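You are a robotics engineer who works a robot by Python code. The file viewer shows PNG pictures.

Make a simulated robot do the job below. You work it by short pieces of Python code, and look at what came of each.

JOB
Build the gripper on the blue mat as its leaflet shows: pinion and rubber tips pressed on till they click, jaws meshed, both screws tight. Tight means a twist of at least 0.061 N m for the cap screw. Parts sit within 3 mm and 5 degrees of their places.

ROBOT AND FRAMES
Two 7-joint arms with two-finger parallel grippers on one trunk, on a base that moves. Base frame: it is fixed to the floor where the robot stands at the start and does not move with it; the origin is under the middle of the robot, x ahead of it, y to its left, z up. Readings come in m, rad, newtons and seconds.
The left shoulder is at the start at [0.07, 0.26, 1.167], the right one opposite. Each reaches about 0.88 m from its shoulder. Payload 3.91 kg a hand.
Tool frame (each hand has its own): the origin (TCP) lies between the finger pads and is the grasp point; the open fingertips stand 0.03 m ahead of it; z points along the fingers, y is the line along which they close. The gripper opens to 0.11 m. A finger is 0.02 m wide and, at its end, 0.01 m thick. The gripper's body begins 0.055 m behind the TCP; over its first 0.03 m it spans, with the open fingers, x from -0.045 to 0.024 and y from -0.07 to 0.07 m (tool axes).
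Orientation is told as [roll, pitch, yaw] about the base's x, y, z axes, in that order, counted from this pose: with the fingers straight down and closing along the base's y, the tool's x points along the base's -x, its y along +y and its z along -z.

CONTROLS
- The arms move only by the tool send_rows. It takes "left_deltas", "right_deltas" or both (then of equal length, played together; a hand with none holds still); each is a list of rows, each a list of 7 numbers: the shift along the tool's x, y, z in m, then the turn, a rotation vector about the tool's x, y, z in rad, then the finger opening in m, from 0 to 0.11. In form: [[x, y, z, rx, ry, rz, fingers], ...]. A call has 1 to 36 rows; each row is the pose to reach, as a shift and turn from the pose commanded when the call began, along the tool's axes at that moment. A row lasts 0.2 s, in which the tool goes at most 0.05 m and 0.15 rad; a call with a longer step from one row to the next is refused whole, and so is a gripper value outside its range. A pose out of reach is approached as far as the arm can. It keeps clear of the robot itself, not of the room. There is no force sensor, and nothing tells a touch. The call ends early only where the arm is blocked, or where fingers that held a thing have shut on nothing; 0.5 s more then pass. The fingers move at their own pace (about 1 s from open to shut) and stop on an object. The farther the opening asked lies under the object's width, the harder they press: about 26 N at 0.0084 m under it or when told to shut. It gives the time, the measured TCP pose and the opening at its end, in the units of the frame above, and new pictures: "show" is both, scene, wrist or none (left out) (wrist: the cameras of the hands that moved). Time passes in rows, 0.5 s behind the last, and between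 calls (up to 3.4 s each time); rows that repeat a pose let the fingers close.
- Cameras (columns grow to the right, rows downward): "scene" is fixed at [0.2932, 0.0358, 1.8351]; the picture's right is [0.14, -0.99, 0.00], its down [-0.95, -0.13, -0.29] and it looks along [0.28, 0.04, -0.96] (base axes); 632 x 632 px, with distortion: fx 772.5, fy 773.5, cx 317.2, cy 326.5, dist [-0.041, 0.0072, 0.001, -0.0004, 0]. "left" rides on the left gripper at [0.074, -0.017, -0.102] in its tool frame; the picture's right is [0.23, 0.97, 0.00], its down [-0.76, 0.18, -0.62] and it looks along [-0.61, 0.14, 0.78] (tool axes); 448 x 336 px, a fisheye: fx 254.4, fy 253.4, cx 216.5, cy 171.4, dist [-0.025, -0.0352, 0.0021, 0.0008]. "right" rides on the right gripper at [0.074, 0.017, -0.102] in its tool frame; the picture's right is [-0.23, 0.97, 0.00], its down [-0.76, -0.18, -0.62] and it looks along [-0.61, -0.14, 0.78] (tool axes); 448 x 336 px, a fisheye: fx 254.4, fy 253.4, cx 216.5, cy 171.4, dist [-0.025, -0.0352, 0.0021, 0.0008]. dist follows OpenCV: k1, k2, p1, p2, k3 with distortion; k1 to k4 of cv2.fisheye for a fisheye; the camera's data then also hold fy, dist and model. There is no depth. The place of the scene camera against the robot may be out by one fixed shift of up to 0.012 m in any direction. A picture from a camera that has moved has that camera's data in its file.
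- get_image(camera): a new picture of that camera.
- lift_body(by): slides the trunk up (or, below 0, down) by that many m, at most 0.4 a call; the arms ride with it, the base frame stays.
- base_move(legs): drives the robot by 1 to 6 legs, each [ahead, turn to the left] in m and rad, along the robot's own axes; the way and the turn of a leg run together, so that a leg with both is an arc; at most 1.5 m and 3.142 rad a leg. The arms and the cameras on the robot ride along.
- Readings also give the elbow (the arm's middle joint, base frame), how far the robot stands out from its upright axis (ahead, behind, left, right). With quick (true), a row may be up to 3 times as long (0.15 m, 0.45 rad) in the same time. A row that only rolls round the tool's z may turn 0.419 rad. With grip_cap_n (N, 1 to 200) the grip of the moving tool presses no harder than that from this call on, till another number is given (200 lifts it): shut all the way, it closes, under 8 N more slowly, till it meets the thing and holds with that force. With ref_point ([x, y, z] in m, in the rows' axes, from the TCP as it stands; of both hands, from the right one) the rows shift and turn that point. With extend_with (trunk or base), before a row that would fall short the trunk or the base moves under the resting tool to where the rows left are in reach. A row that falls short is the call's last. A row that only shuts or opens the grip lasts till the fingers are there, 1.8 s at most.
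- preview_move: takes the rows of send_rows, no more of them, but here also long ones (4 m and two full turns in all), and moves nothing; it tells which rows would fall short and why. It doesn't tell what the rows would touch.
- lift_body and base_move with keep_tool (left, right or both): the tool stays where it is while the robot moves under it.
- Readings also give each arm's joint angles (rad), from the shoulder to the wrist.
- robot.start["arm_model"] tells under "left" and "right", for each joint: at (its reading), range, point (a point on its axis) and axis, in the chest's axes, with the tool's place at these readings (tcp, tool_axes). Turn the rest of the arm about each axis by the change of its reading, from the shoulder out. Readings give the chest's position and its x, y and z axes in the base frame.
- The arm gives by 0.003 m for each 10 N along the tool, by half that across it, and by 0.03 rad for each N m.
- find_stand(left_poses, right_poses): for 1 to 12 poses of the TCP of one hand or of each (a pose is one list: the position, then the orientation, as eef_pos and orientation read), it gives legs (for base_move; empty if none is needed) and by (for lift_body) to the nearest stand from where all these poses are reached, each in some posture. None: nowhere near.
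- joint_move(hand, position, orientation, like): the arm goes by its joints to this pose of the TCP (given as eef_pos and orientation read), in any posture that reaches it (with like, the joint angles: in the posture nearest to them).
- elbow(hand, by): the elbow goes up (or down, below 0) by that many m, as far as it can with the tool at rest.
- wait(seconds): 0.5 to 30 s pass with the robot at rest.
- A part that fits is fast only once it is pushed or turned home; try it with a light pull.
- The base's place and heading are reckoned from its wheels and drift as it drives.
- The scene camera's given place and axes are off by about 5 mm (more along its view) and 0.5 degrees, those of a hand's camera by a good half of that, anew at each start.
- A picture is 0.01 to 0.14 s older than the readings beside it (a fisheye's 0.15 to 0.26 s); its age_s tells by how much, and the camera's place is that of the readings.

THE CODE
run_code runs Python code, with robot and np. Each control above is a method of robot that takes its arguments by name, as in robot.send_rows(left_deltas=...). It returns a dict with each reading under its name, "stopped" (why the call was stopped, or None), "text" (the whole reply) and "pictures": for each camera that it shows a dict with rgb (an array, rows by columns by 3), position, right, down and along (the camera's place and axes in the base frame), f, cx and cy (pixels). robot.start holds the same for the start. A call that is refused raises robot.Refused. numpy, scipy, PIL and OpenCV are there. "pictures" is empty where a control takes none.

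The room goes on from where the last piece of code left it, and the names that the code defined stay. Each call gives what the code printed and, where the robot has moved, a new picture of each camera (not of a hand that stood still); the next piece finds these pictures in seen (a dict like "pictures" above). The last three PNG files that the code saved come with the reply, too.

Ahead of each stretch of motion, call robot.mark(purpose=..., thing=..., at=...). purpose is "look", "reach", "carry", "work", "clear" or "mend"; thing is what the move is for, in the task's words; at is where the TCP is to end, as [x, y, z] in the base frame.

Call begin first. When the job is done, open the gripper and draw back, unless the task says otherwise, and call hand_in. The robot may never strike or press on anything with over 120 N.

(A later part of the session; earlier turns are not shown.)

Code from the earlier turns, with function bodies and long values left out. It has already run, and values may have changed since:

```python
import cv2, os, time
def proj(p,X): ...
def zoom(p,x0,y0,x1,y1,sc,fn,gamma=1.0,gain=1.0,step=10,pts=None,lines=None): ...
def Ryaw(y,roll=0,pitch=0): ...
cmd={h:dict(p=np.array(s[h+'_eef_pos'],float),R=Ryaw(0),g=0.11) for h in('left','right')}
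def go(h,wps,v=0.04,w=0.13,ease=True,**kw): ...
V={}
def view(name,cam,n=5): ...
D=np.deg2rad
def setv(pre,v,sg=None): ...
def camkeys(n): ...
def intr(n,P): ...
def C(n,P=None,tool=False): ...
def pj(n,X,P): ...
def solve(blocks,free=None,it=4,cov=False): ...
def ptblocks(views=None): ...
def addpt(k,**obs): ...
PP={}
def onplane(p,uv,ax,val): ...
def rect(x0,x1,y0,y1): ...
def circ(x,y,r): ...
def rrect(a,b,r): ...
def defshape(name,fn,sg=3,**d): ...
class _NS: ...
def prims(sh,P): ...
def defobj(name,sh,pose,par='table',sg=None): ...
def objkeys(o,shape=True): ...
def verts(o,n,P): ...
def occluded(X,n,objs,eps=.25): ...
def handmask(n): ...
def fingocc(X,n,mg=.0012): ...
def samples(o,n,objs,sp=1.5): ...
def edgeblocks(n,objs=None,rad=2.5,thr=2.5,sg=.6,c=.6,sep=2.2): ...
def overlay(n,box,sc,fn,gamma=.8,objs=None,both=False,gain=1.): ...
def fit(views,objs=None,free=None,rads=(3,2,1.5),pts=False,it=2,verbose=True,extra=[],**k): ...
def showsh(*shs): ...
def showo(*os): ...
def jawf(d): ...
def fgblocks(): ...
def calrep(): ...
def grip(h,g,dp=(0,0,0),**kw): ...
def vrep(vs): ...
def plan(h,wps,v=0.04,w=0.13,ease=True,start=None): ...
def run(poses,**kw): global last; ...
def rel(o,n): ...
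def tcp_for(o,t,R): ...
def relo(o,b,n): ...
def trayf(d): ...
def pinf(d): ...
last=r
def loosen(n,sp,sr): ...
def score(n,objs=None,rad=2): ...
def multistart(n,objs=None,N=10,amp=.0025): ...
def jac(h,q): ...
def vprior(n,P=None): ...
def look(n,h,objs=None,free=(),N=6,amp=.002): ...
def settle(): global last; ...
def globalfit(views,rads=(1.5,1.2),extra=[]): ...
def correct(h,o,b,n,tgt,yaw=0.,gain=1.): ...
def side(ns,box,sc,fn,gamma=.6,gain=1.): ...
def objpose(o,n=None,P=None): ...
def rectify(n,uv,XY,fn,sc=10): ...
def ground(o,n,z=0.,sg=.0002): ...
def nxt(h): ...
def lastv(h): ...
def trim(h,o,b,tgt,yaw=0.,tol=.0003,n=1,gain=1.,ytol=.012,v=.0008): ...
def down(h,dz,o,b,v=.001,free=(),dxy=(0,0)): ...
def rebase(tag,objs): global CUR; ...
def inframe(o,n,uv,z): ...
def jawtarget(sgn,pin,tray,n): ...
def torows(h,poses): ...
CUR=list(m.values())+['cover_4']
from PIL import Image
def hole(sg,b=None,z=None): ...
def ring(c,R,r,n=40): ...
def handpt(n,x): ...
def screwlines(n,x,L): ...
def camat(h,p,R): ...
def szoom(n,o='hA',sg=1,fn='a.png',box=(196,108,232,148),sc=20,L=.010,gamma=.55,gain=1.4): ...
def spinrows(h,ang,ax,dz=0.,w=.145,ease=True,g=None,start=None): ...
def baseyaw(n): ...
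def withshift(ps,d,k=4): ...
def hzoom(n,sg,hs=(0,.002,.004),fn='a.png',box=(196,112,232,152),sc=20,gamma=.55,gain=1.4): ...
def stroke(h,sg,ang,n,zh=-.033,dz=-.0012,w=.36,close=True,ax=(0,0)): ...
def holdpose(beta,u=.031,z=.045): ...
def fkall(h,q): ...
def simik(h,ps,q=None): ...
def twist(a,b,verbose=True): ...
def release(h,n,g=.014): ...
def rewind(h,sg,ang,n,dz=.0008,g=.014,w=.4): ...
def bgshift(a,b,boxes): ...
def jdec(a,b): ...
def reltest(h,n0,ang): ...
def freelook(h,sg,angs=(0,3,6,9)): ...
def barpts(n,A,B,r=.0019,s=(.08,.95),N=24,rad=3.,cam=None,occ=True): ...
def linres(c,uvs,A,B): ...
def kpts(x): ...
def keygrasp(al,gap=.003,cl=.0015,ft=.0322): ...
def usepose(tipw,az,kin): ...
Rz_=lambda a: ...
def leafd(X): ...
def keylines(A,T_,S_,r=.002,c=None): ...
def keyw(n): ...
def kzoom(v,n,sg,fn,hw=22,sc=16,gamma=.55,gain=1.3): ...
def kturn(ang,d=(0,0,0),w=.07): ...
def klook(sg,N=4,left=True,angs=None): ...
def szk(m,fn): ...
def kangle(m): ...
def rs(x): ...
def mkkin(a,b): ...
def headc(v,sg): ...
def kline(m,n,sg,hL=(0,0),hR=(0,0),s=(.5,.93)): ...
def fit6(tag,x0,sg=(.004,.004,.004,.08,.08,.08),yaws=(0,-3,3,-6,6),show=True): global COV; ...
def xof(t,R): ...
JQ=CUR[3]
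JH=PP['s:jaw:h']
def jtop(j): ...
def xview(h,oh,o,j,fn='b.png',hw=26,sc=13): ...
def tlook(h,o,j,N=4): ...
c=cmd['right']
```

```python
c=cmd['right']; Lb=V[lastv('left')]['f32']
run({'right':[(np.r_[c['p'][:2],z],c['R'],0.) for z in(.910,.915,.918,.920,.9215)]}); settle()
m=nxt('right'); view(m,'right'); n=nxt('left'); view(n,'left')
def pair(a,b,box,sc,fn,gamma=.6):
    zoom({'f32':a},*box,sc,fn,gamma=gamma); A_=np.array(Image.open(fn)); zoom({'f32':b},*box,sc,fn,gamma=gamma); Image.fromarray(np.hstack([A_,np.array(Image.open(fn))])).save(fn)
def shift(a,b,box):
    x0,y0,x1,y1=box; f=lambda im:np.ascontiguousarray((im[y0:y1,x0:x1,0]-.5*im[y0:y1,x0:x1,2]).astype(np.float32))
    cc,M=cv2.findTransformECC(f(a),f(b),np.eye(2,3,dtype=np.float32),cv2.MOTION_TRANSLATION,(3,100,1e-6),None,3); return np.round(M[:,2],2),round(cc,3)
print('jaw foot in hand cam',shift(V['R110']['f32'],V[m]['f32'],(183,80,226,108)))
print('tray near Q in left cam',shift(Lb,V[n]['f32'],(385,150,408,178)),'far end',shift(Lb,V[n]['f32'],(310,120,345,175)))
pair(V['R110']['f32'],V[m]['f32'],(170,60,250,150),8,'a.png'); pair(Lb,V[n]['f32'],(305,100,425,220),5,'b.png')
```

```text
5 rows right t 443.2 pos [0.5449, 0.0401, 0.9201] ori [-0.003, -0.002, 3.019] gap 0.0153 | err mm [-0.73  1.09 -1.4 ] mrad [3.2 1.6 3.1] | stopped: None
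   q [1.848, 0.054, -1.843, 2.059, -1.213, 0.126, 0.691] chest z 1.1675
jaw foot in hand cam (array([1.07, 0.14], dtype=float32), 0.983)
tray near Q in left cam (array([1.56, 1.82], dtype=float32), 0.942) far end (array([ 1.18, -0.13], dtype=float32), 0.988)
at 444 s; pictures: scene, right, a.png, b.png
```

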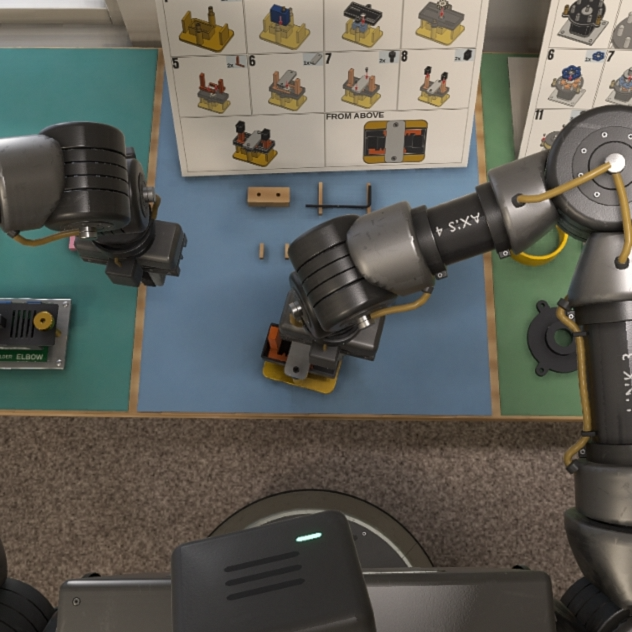

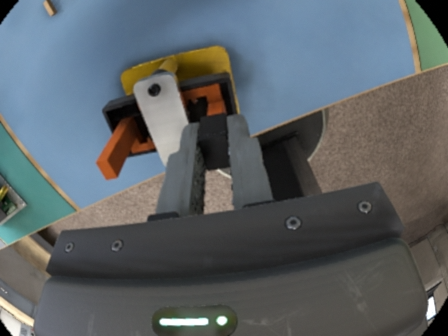

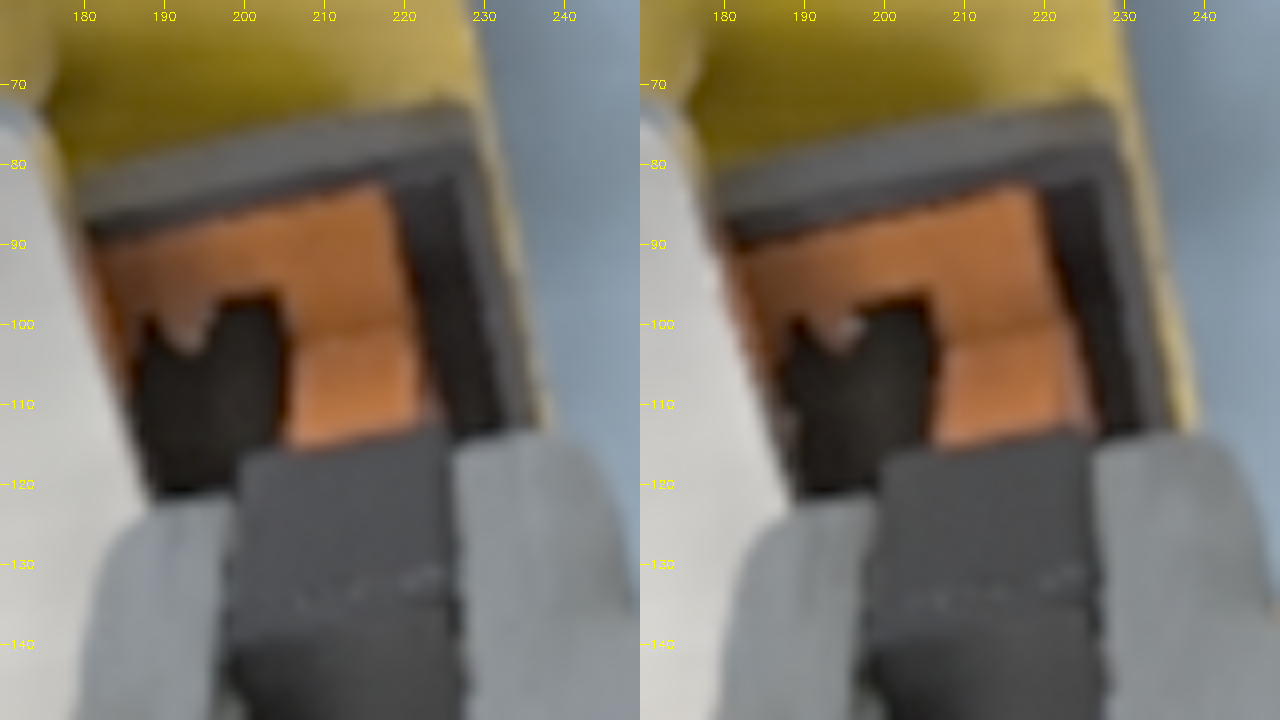

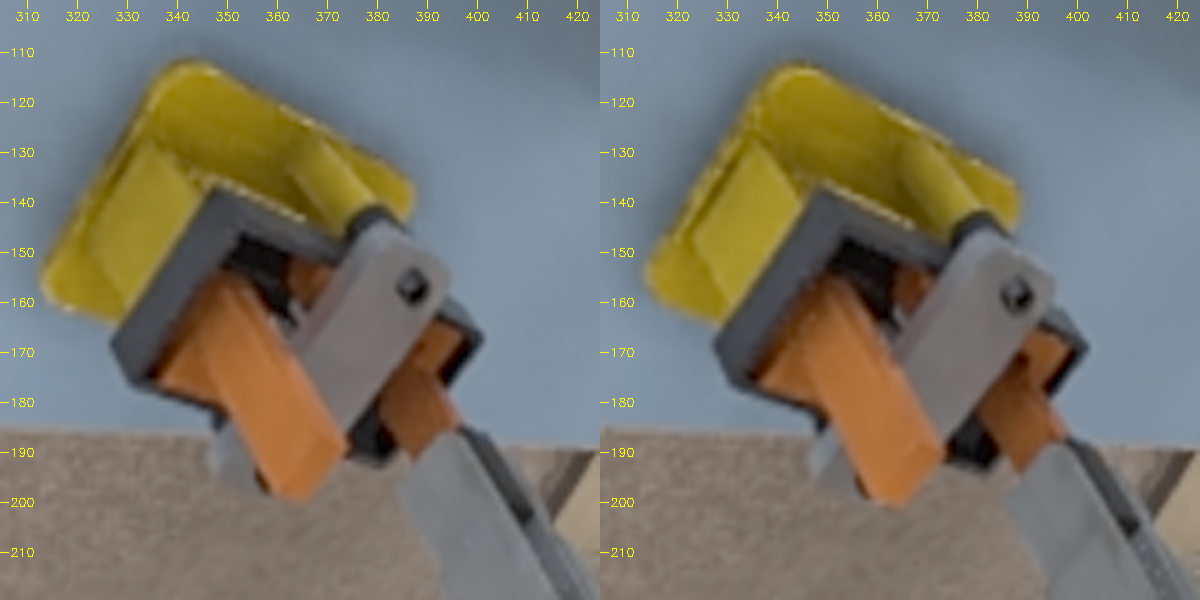

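```python
c=cmd['right']; xy=c['p'][:2].copy(); wr=np.array([.60,-.11,.955])
robot.mark(purpose='clear',thing='rubber tip on right jaw',at=list(map(float,wr)))
run({'right':[(np.r_[xy,z],c['R'],g) for z,g in((.919,0),(.917,0),(.916,0),(.916,.032))]})
print(last['right_finger_gap'])
assert last['right_finger_gap']>.028
go('right',[(np.r_[xy,.955],None,None),(np.r_[xy+[.015,-.03],.965],None,None),(wr,Ryaw(D(178)),None)],v=.025); settle()
rebase(12,CUR); COV=CUR[4]; JP,JQ=CUR[2],CUR[3]
defobj('tQ_12','tip',[0,0,JH-.022,0,0,0],par=JQ,sg=[.001,.001,.003,.02,.02,.03]); CUR=CUR+['tQ_12']
look('S19','scene',objs=CUR[:5],free=(CUR[0],)); look(nxt('right'),'right',objs=CUR[:5]); look(nxt('left'),'left',objs=CUR[:5])
vs=['S19',lastv('right'),lastv('left')]
for v in vs: V[v]['objs']=list(CUR)
fit(vs,free=lambda k:k.startswith(('o:tQ_12:','o:'+JP+':')),rads=(2,1.5,1.2)); showo('tQ_12',JP); print('depth',(JH-PP['o:tQ_12:2'])*1e3)
uv=proj(C(vs[1]),objpose(COV)[0])[0]; overlay(vs[1],(max(0,int(uv[0]-75)),int(uv[1]-75),int(uv[0]+75),int(uv[1]+75)),6,'a.png',gamma=.6); overlay(vs[2],(300,100,440,240),6,'b.png',gamma=.6)
```

```text
4 rows right t 444.7 pos [0.5464, 0.0401, 0.9164] ori [-0.001, 0.0, 3.019] gap 0.0323 | err mm [0.77 1.09 0.4 ] mrad [ 1.  -0.1  3.1] | stopped: None
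   q [1.84, 0.049, -1.848, 2.058, -1.213, 0.115, 0.693] chest z 1.1675
0.0323
12 rows right t 447.6 pos [0.6001, -0.1093, 0.9545] ori [-0.004, 0.001, 3.108] gap 0.0323 | err mm [ 0.1  0.7 -0.5] mrad [ 4.  -1.1  1.3] | stopped: None
   q [1.995, 0.475, -1.97, 2.211, -1.189, 0.185, 0.311] chest z 1.1671
S19/base_12 162 0.37; S19/tray_12 240 0.16; S19/jawP_12 79 0.19; S19/jawQ_12 29 0.39; S19/cover_12 125 0.14
base_12 [550.28  74.07   0.  ] deg [ -0.    -0.   -97.48] sd [0.06 0.05 0.   0.   0.   1.67]
scores [458, 456, 455, 455, 454, 218]
R113/base_12 108 0.39; R113/tray_12 142 0.32; R113/jawP_12 105 0.39; R113/jawQ_12 86 0.46; R113/cover_12 76 0.38
R113 tool [ 601.02 -110.2   954.65] [ -0.2    0.27 177.95] off [ 1.02 -0.2  -0.35  3.3  -4.76 -0.85] prior [ 0.53  0.58  0.1   2.58 -2.56 -0.6 ]
scores [530, 529, 529, 529, 528, 287]
L113/base_12 95 0.23; L113/tray_12 147 0.20; L113/jawP_12 109 0.34; L113/jawQ_12 70 0.41; L113/cover_12 99 0.19
L113 tool [600.24 272.17 956.12] [ -0.    -0.23 178.1 ] off [0.24 2.17 1.12 0.15 4.09 1.81] prior [ 0.09  1.12  0.46  0.13  2.4  -0.68]
S19/base_12 162 0.37; S19/tray_12 230 0.15; S19/jawP_12 81 0.12; S19/jawQ_12 23 0.41; S19/cover_12 126 0.14; S19/tQ_12 47 0.31; R113/base_12 108 0.40; R113/tray_12 142 0.32; R113/jawP_12 112 0.35; R113/jawQ_12 50 0.36; R113/cover_12 73 0.36; R113/tQ_12 90 0.23; L113/base_12 95 0.23; L113/tray_12 147 0.20; L113/jawP_12 109 0.25; L113/jawQ_12 44 0.40; L113/cover_12 99 0.19; L113/tQ_12 71 0.15
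tQ_12 [ 0.89  0.38 34.9 ] deg [ 0.13  0.1  -0.12] sd [ 0.19  0.17  0.12  8.55  8.74 11.08]
jawP_12 [-36.24   0.02   4.95] deg [ 0.3   0.12 -0.68] sd [0.13 0.11 0.13 2.93 3.12 7.62]
depth 21.864965813310768
at 448 s; pictures: scene, right, a.png, b.png
```

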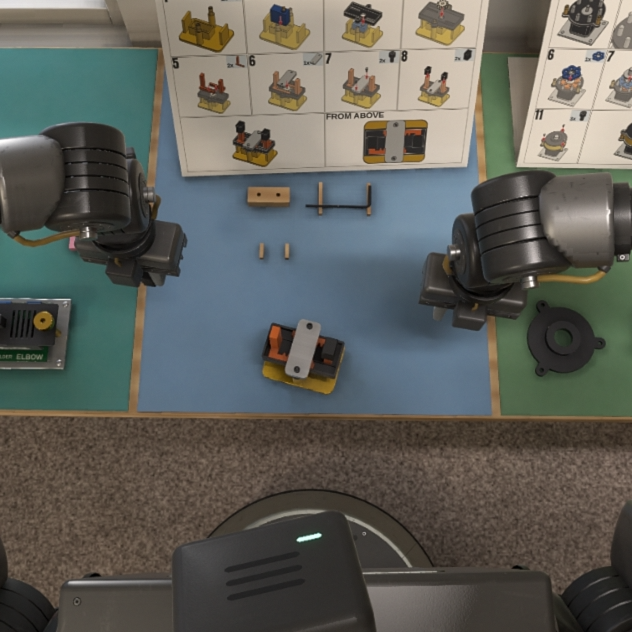

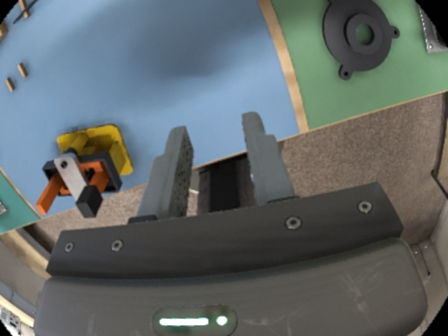

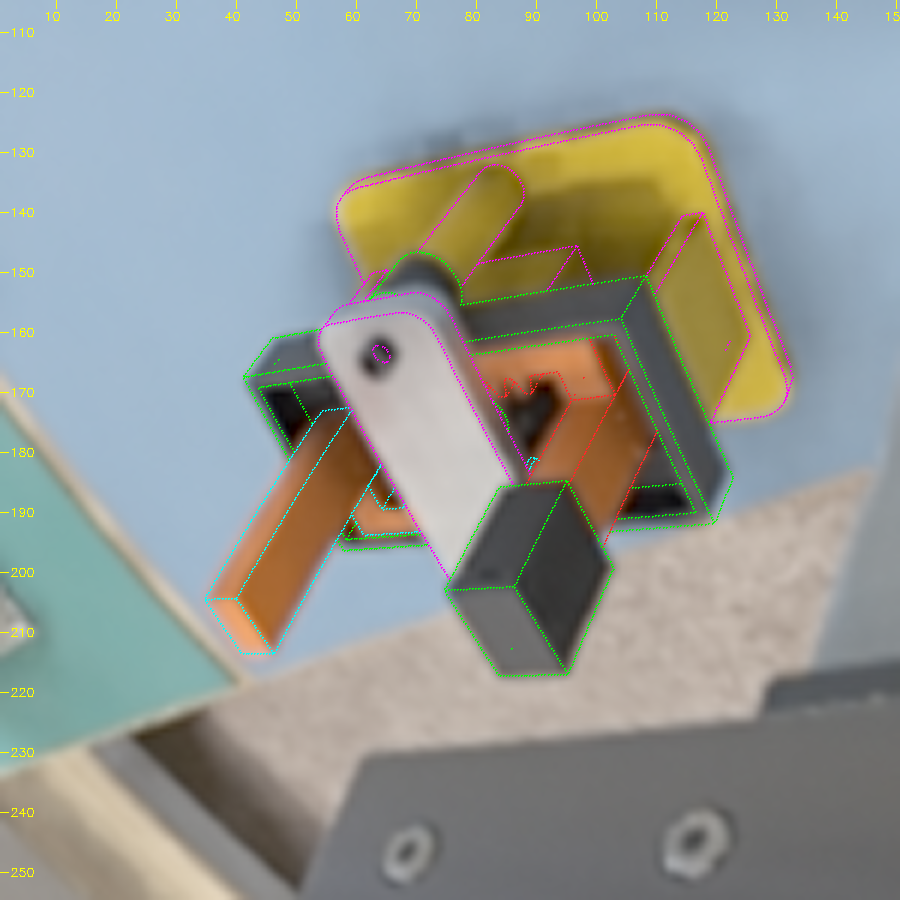

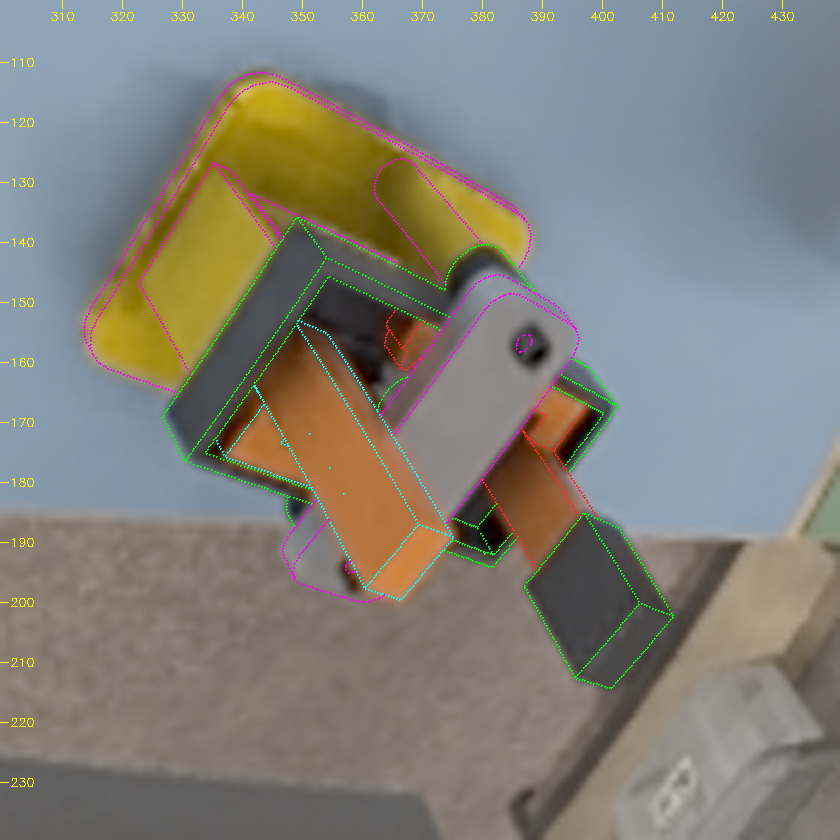

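```python
setv('o:tQ_12',[0,0,JH-.022,0,0,0],[.0003,.0003,.003,.01,.01,.02])
fit(vs,free=lambda k:k.startswith(('o:tQ_12:','o:'+JP+':','o:'+JQ+':','v:'+vs[1]+':','v:'+vs[2]+':')),rads=(2,1.5,1.2),verbose=False); showo('tQ_12',JP,JQ)
yb=PP['o:'+CUR[0]+':5']; RP=Ryaw(yb+D(270)-.006); hp=jtop(JP)+[0,0,.0366+.010]; c=cmd['left']; print(hp)
robot.mark(purpose='carry',thing='rubber tip to left jaw',at=list(map(float,hp-[0,0,.03])))
go('left',[(hp+[.008,.025,.012],RP,None),(hp+[0,0,.007],RP,None),(hp,RP,None)],v=.022); settle()
m=nxt('left'); look(m,'left',N=6,amp=.0015); print(relo('tA',JP,m)*1e3)
V[m]['objs']=CUR+['tA']; uv=proj(C(m),objpose('tA',m)[0]+[0,0,.008])[0]; overlay(m,(int(uv[0]-28),int(uv[1]-42),int(uv[0]+28),int(uv[1]+42)),11,'a.png',gamma=.6,both=True); V[m]['objs']=list(CUR)
xview('left','right','tA',JP)
```

```text
tQ_12 [-0.07  0.   34.76] deg [ 0.05 -0.03  0.35] sd [ 0.19  0.18  0.22  7.17  7.21 11.05]
jawP_12 [-36.24   0.     4.98] deg [ 0.26  0.09 -0.77] sd [0.14 0.13 0.15 2.99 3.19 7.94]
jawQ_12 [34.96 -0.25  4.87] deg [ -0.02  -0.07 179.57] sd [0.16 0.14 0.18 4.13 3.95 5.43]
[0.555  0.1096 0.9499]
12 rows left t 450.8 pos [0.5548, 0.1092, 0.9488] ori [0.002, 0.0, 3.001] gap 0.0153 | err mm [-0.15 -0.4  -1.14] mrad [-2.   0.3 -4. ] | stopped: None
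   q [1.96, 0.079, -1.89, 2.026, -1.145, 0.225, 0.073] chest z 1.1674
scores [922, 921, 921, 921, 920, 920]
L114/base_12 227 0.34; L114/tray_12 338 0.27; L114/jawP_12 100 0.38; L114/jawQ_12 97 0.40; L114/cover_12 67 0.24; L114/tQ_12 107 0.29
L114 tool [554.9  109.71 949.02] [ -0.12   0.05 172.25] off [-0.05  0.1  -0.91  1.93 -1.22  1.3 ] prior [-0.18  0.38 -0.99 -0.56 -0.16 -2.48]
[-0.1912  0.1107 65.8534 -3.7603  0.0407 13.3158]
scores [563, 563, 563, 563]
R114/base_12 108 0.32; R114/tray_12 140 0.31; R114/jawP_12 112 0.36; R114/jawQ_12 78 0.43; R114/cover_12 80 0.53; R114/tQ_12 91 0.22
R114 tool [ 601.15 -110.13  955.02] [ -0.16   0.3  177.99] off [ 1.15 -0.13  0.02  2.63 -5.38 -0.18] prior [ 0.65  0.52  0.07  2.81 -3.17 -0.6 ]
at 451 s; pictures: scene, left, a.png, b.png
```

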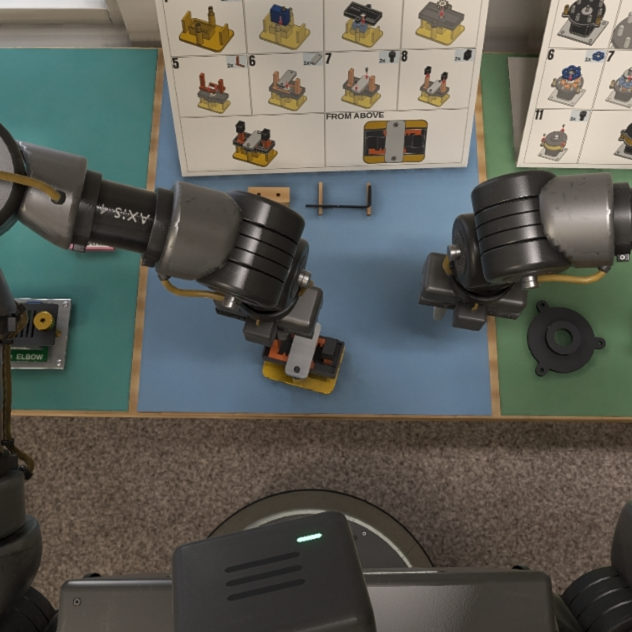

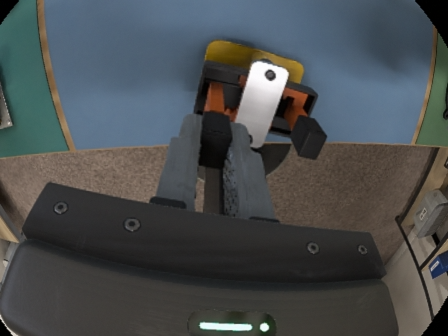

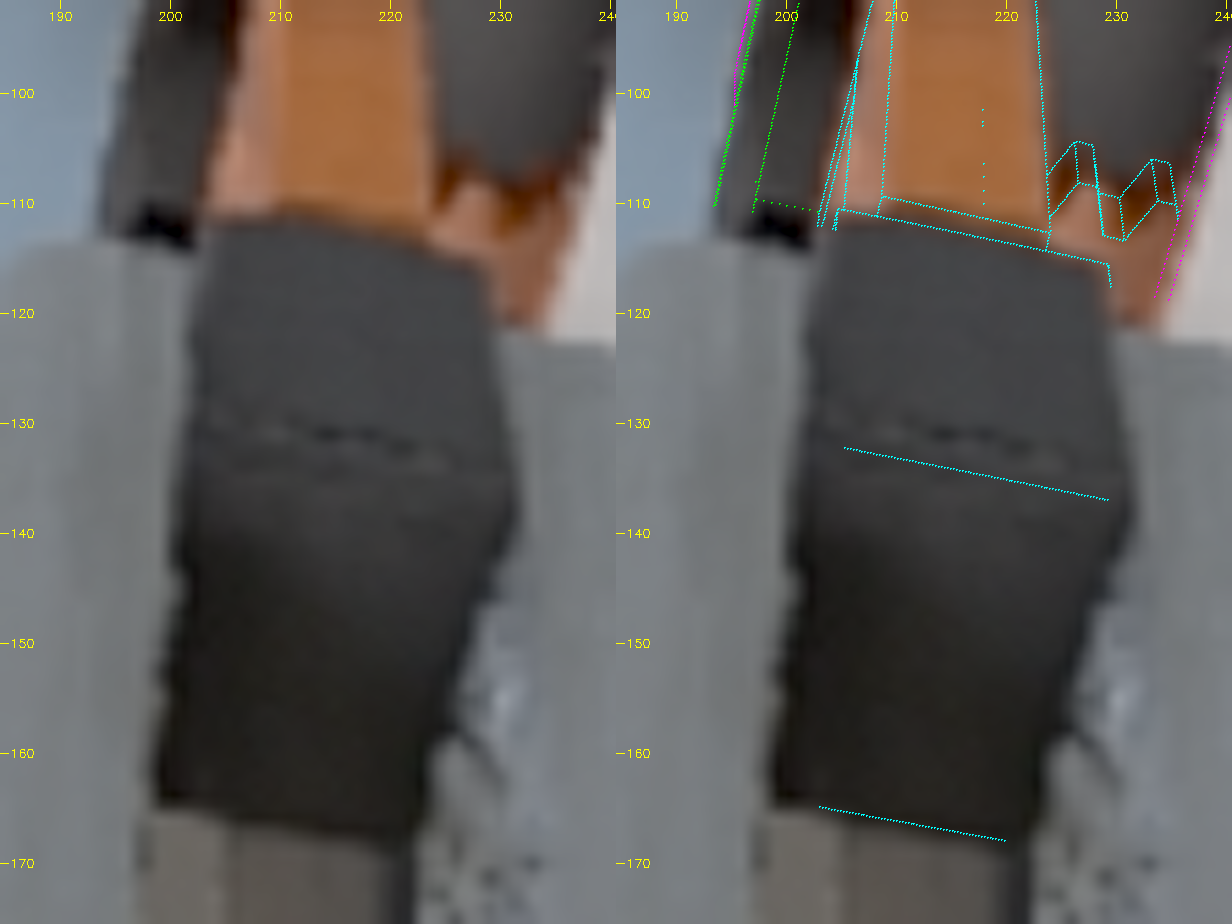

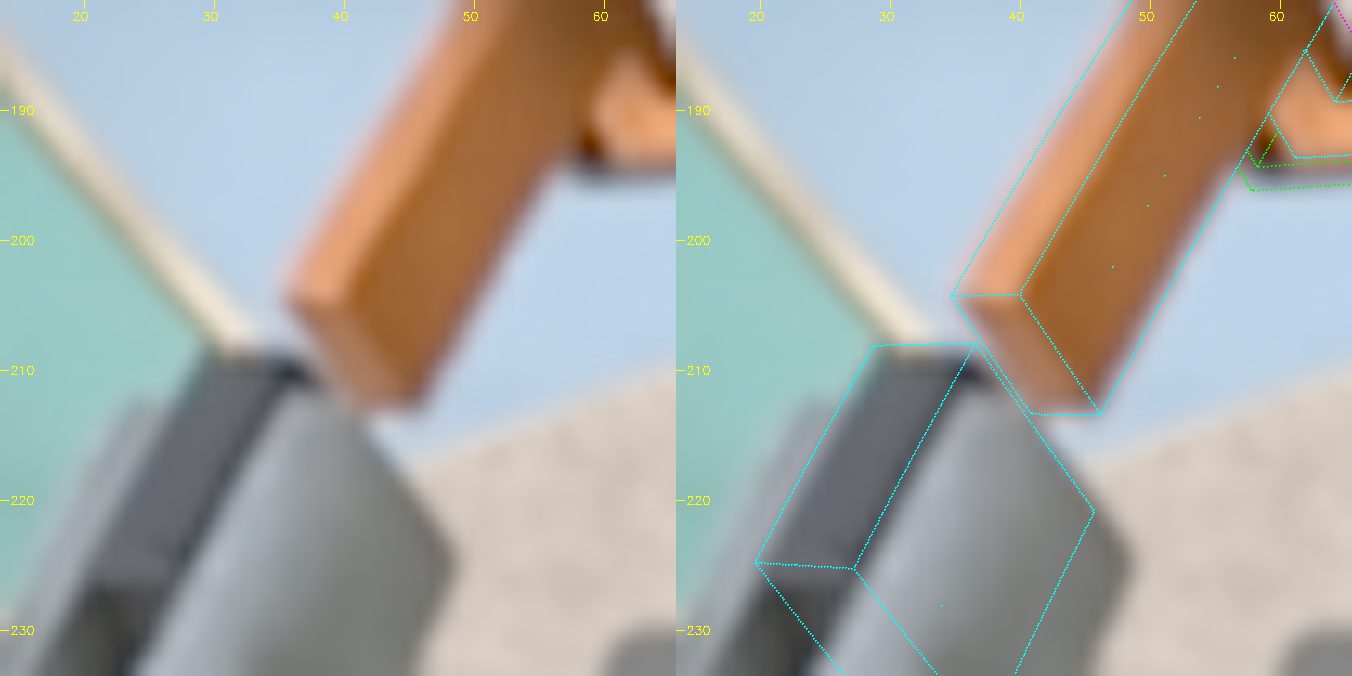

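```python
c=cmd['left']; run({'left':[(c['p']+[0,0,-dz],c['R'],0.) for dz in(.002,.005,.007,.0085,.0095,.0105,.0118,.0132,.0145)]}); settle()
tlook('left','tA',JP)
```

```text
9 rows left t 453.4 pos [0.5547, 0.1084, 0.9353] ori [0.002, 0.0, 3.001] gap 0.0153 | err mm [-0.25 -1.2  -0.14] mrad [-2.   0.3 -4. ] | stopped: None
   q [1.939, 0.066, -1.923, 2.023, -1.121, 0.194, 0.073] chest z 1.1665
scores [906, 883, 883, 883]
L115/base_12 210 0.39; L115/tray_12 329 0.26; L115/jawP_12 85 0.26; L115/jawQ_12 112 0.39; L115/cover_12 66 0.26; L115/tQ_12 114 0.27
L115 tool [554.75 109.11 934.59] [ -0.12   0.12 172.14] off [-0.2  -0.49 -0.84  1.87 -2.35 -0.67] prior [-0.28 -0.51 -0.56 -0.14 -0.08 -1.94]
L115 tip on jaw: xy [0.44 0.03] depth 5.34 give z (enc, cam) -0.56 -0.84
at 454 s; pictures: scene, left, a.png
```

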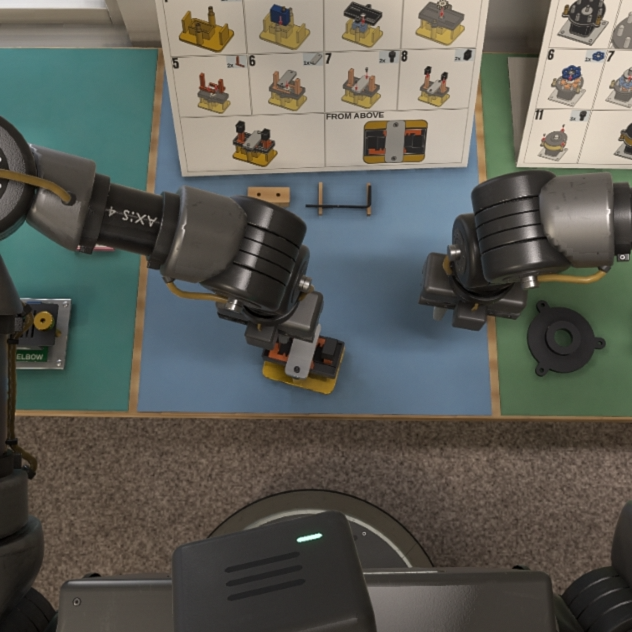

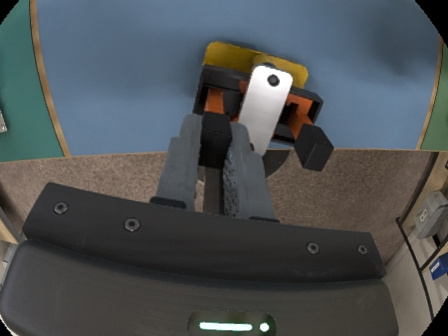

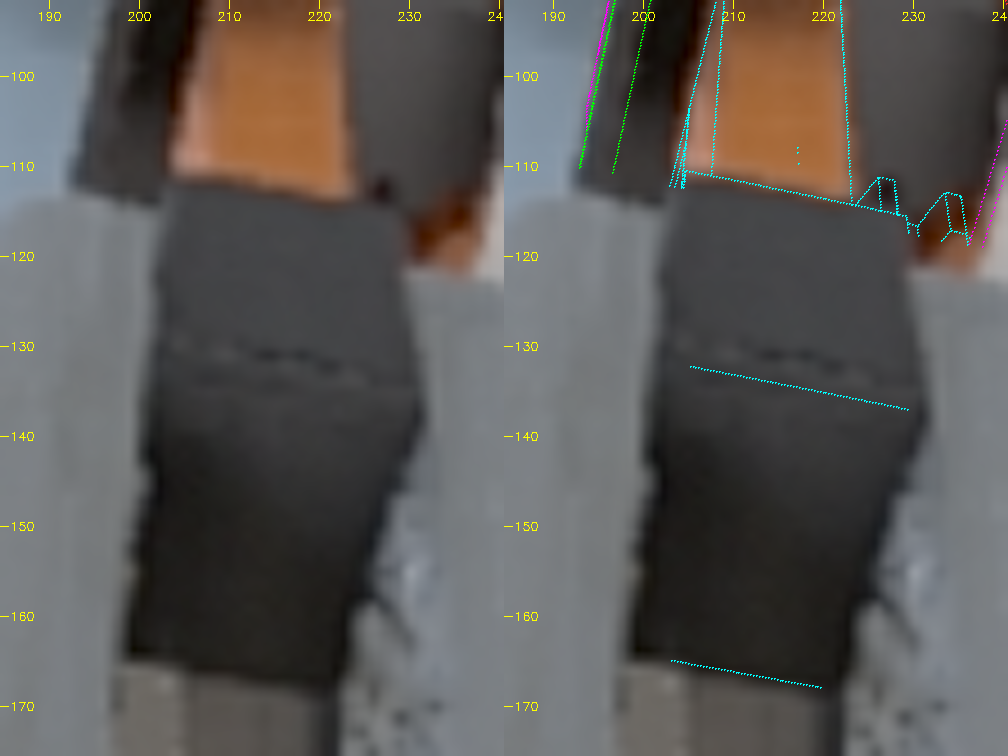

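```python
c=cmd['left']; xy=c['p'][:2]+[0,.0004]; robot.mark(purpose='work',thing='press rubber tip onto left jaw',at=[float(xy[0]),float(xy[1]),.918])
run({'left':[(np.r_[xy,z],c['R'],0.) for z in(.9335,.9305,.9275,.9245,.9215,.919,.9165,.914,.9115,.909,.907)]}); settle()
tlook('left','tA',JP); nR=xview('left','right','tA',JP); nL=lastv('left')
```

```text
11 rows left t 456.3 pos [0.555, 0.109, 0.917] ori [-0.003, 0.004, 3.001] gap 0.0154 | err mm [ 0.05 -1.   10.  ] mrad [ 2.4 -4.4 -4. ] | stopped: None
   q [1.899, 0.058, -1.946, 2.007, -1.117, 0.15, 0.061] chest z 1.1672
scores [791, 791, 781, 397]
L116/base_12 97 0.48; L116/tray_12 339 0.31; L116/jawP_12 65 0.34; L116/jawQ_12 127 0.44; L116/cover_12 89 0.30; L116/tQ_12 123 0.30
L116 tool [554.82 109.05 916.16] [ -0.22   0.45 172.09] off [-0.14 -0.95  9.16  2.71 -8.26 -1.5 ] prior [ 0.82 -0.72  9.71  0.09 -6.56 -3.3 ]
L116 tip on jaw: xy [0.47 0.22] depth 23.78 give z (enc, cam) 9.71 9.16
scores [505, 504, 504, 504]
R115/base_12 105 0.27; R115/tray_12 131 0.45; R115/jawP_12 85 0.39; R115/jawQ_12 68 0.29; R115/cover_12 81 0.43; R115/tQ_12 89 0.35
R115 tool [ 600.71 -110.14  956.79] [ -0.06   0.21 178.04] off [ 0.71 -0.14  1.79  0.87 -3.77  0.65] prior [-0.48  0.73  0.11  2.19 -2.88  0.01]
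at 461 s; pictures: scene, left, a.png, b.png
```

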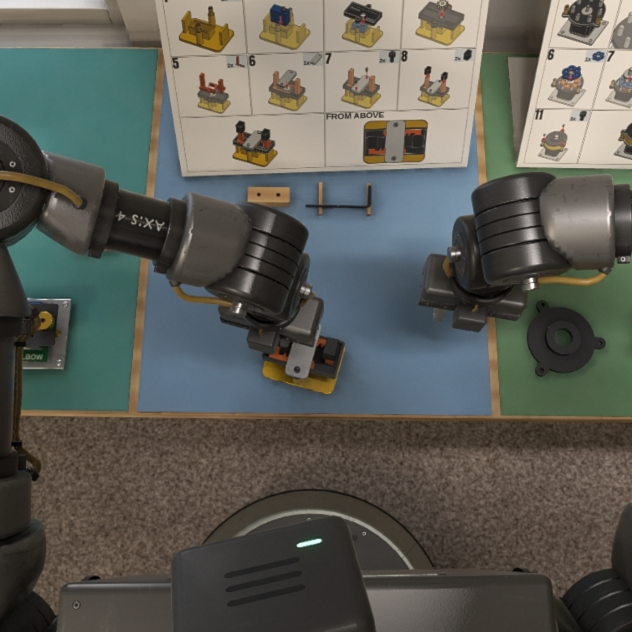

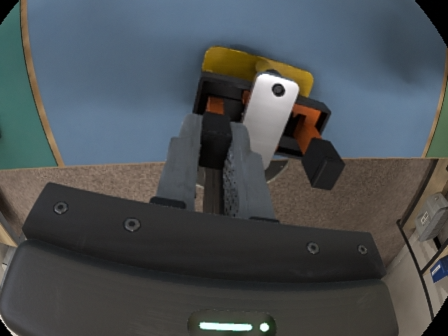

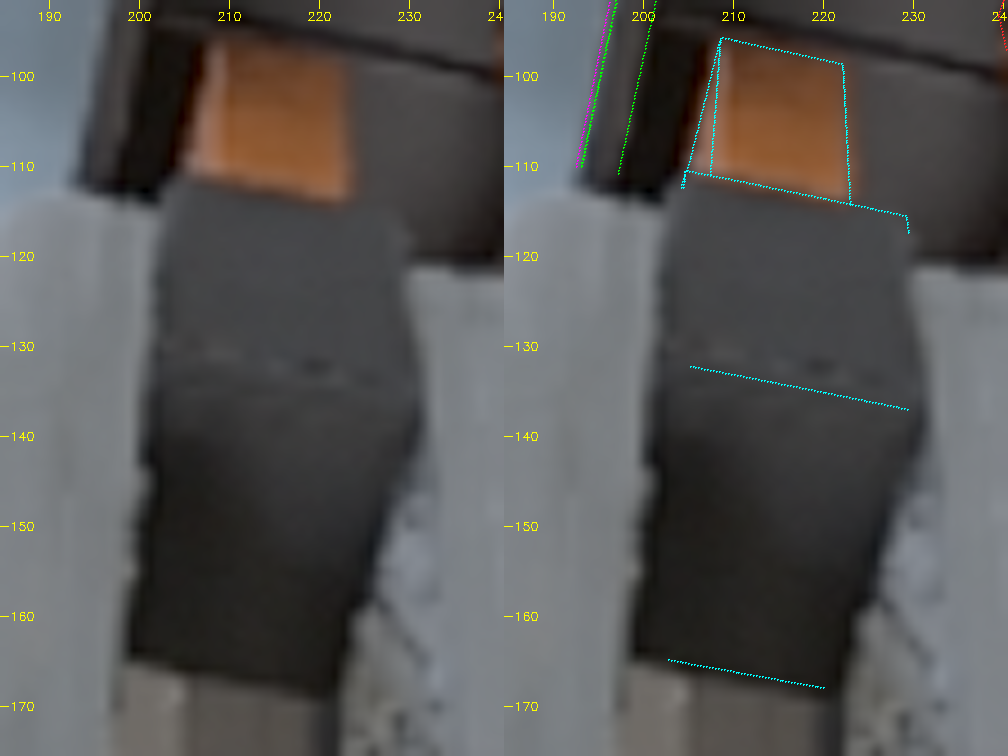

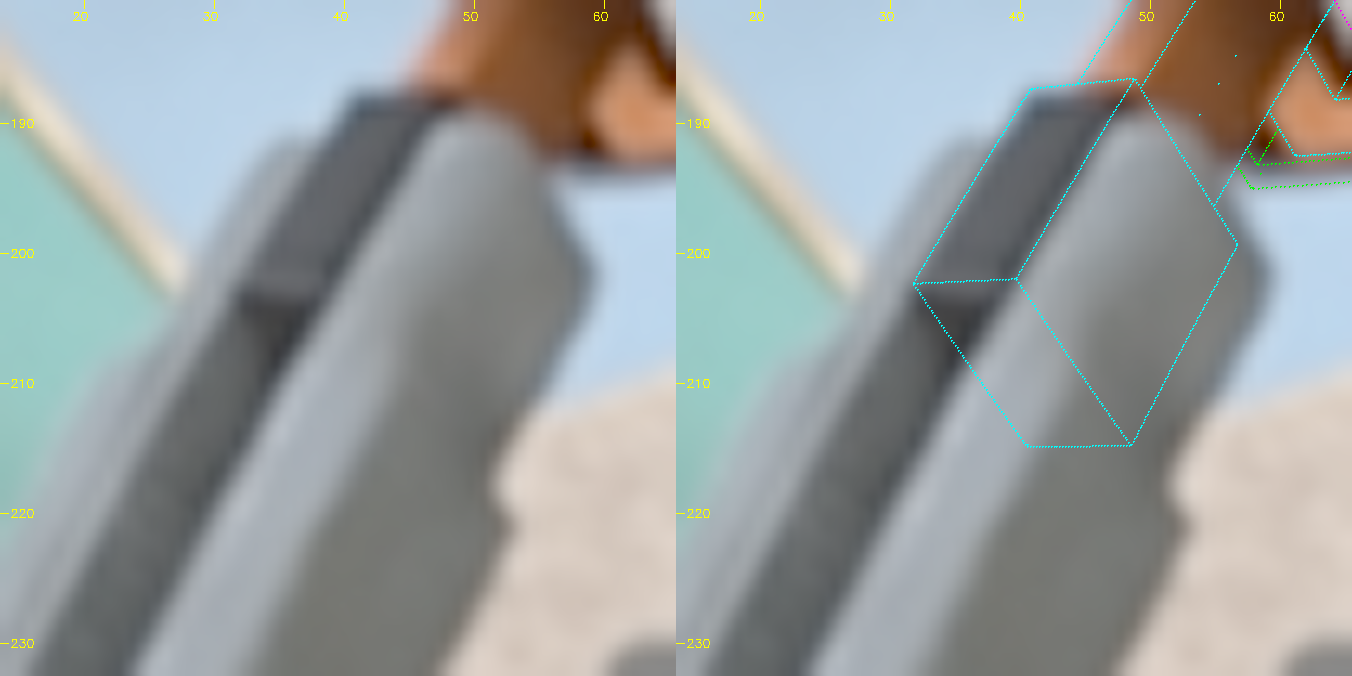

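```python
c=cmd['left']
run({'left':[(np.r_[c['p'][:2],z],c['R'],0.) for z in(.911,.915,.918,.920,.9215)]}); settle()
m=nxt('left'); view(m,'left'); n=nxt('right'); view(n,'right')
print('tray near P in right cam',shift(V['R114']['f32'],V[n]['f32'],(36,152,62,182)),'far end',shift(V['R114']['f32'],V[n]['f32'],(100,118,138,180)))
pair(V[nL]['f32'],V[m]['f32'],(180,60,260,150),8,'a.png'); pair(V['R114']['f32'],V[n]['f32'],(20,110,140,230),5,'b.png')
```

```text
5 rows left t 463.6 pos [0.5549, 0.1099, 0.921] ori [0.001, 0.002, 3.003] gap 0.0154 | err mm [-0.05 -0.1  -0.5 ] mrad [-1.3 -1.8 -2. ] | stopped: None
   q [1.908, 0.063, -1.937, 2.016, -1.121, 0.161, 0.066] chest z 1.168
tray near P in right cam (array([-0.64, -0.57], dtype=float32), 0.951) far end (array([-0.5 ,  1.05], dtype=float32), 0.983)
at 464 s; pictures: scene, left, a.png, b.png
```

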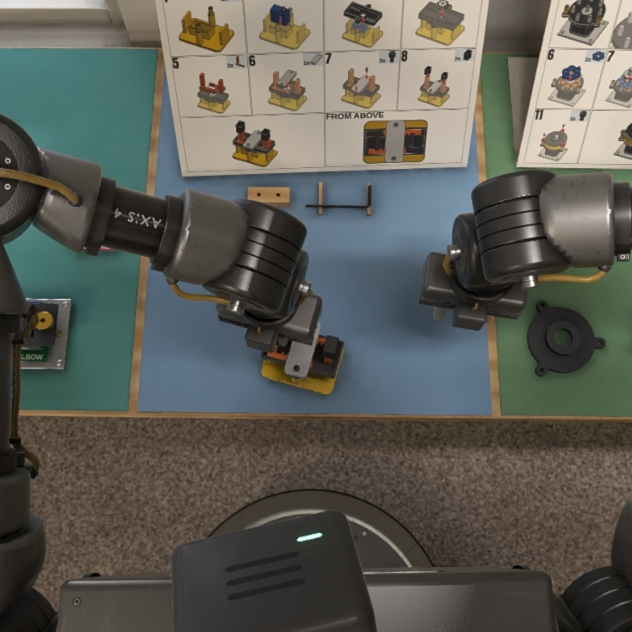

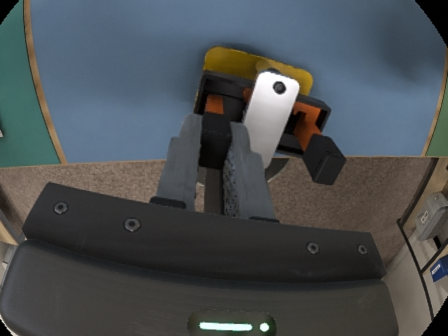

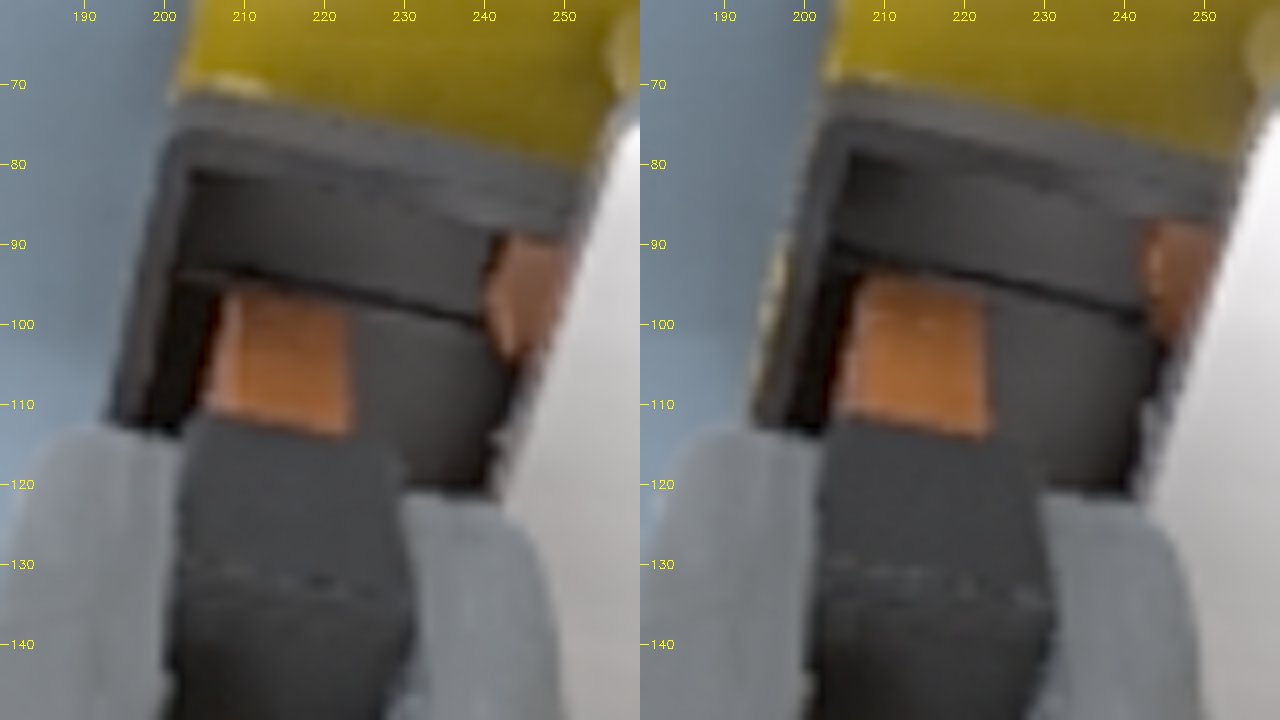

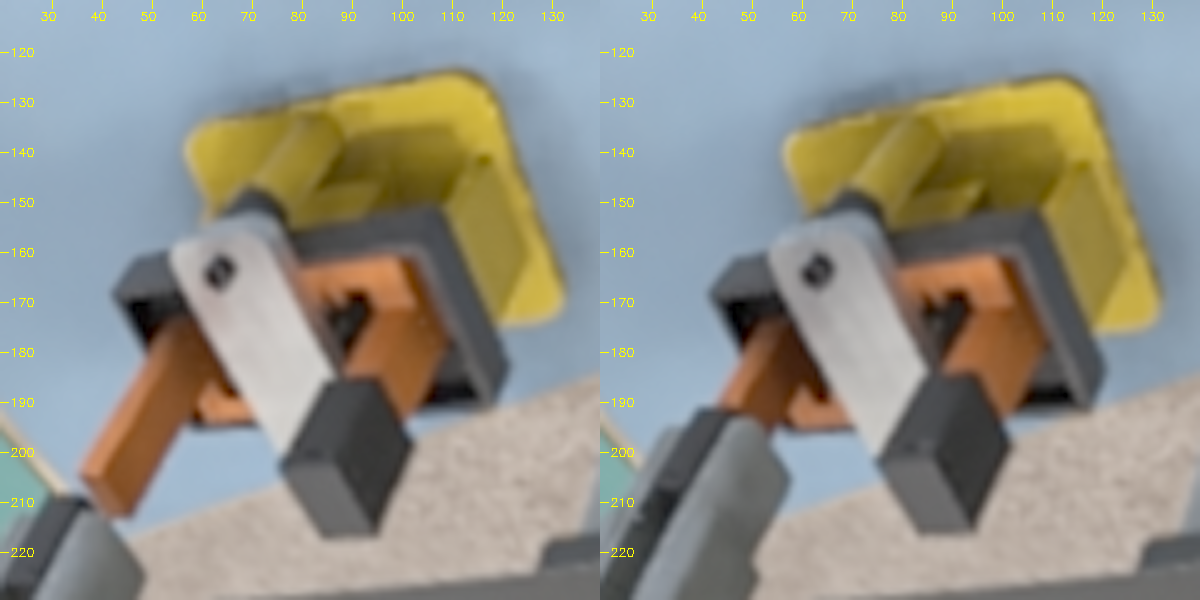

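```python
c=cmd['left']; m1,n1=m,n
run({'left':[(np.r_[c['p'][:2],z],c['R'],0.) for z in(.9228,.9242,.9255)]}); settle()
m=nxt('left'); view(m,'left'); n=nxt('right'); view(n,'right')
print('tray near P in right cam',shift(V['R114']['f32'],V[n]['f32'],(36,152,62,182)),'far end',shift(V['R114']['f32'],V[n]['f32'],(100,118,138,180)))
print('jaw foot',shift(V[nL]['f32'],V[m1]['f32'],(200,88,230,105)),shift(V[nL]['f32'],V[m]['f32'],(200,88,230,105)))
pair(V[m1]['f32'],V[m]['f32'],(180,60,260,150),8,'a.png'); pair(V[n1]['f32'],V[n]['f32'],(20,110,140,230),5,'b.png')
```

```text
3 rows left t 465.1 pos [0.5546, 0.11, 0.9228] ori [0.001, 0.002, 3.003] gap 0.0154 | err mm [-0.35 -0.   -2.7 ] mrad [-1.3 -1.8 -2. ] | stopped: None
   q [1.915, 0.065, -1.932, 2.019, -1.124, 0.168, 0.07] chest z 1.1681
tray near P in right cam (array([-1.76,  1.07], dtype=float32), 0.944) far end (array([-1.34,  3.27], dtype=float32), 0.968)
jaw foot (array([-0.5 , -1.61], dtype=float32), 0.991) (array([-1.04, -1.91], dtype=float32), 0.991)
at 466 s; pictures: scene, left, a.png, b.png
```

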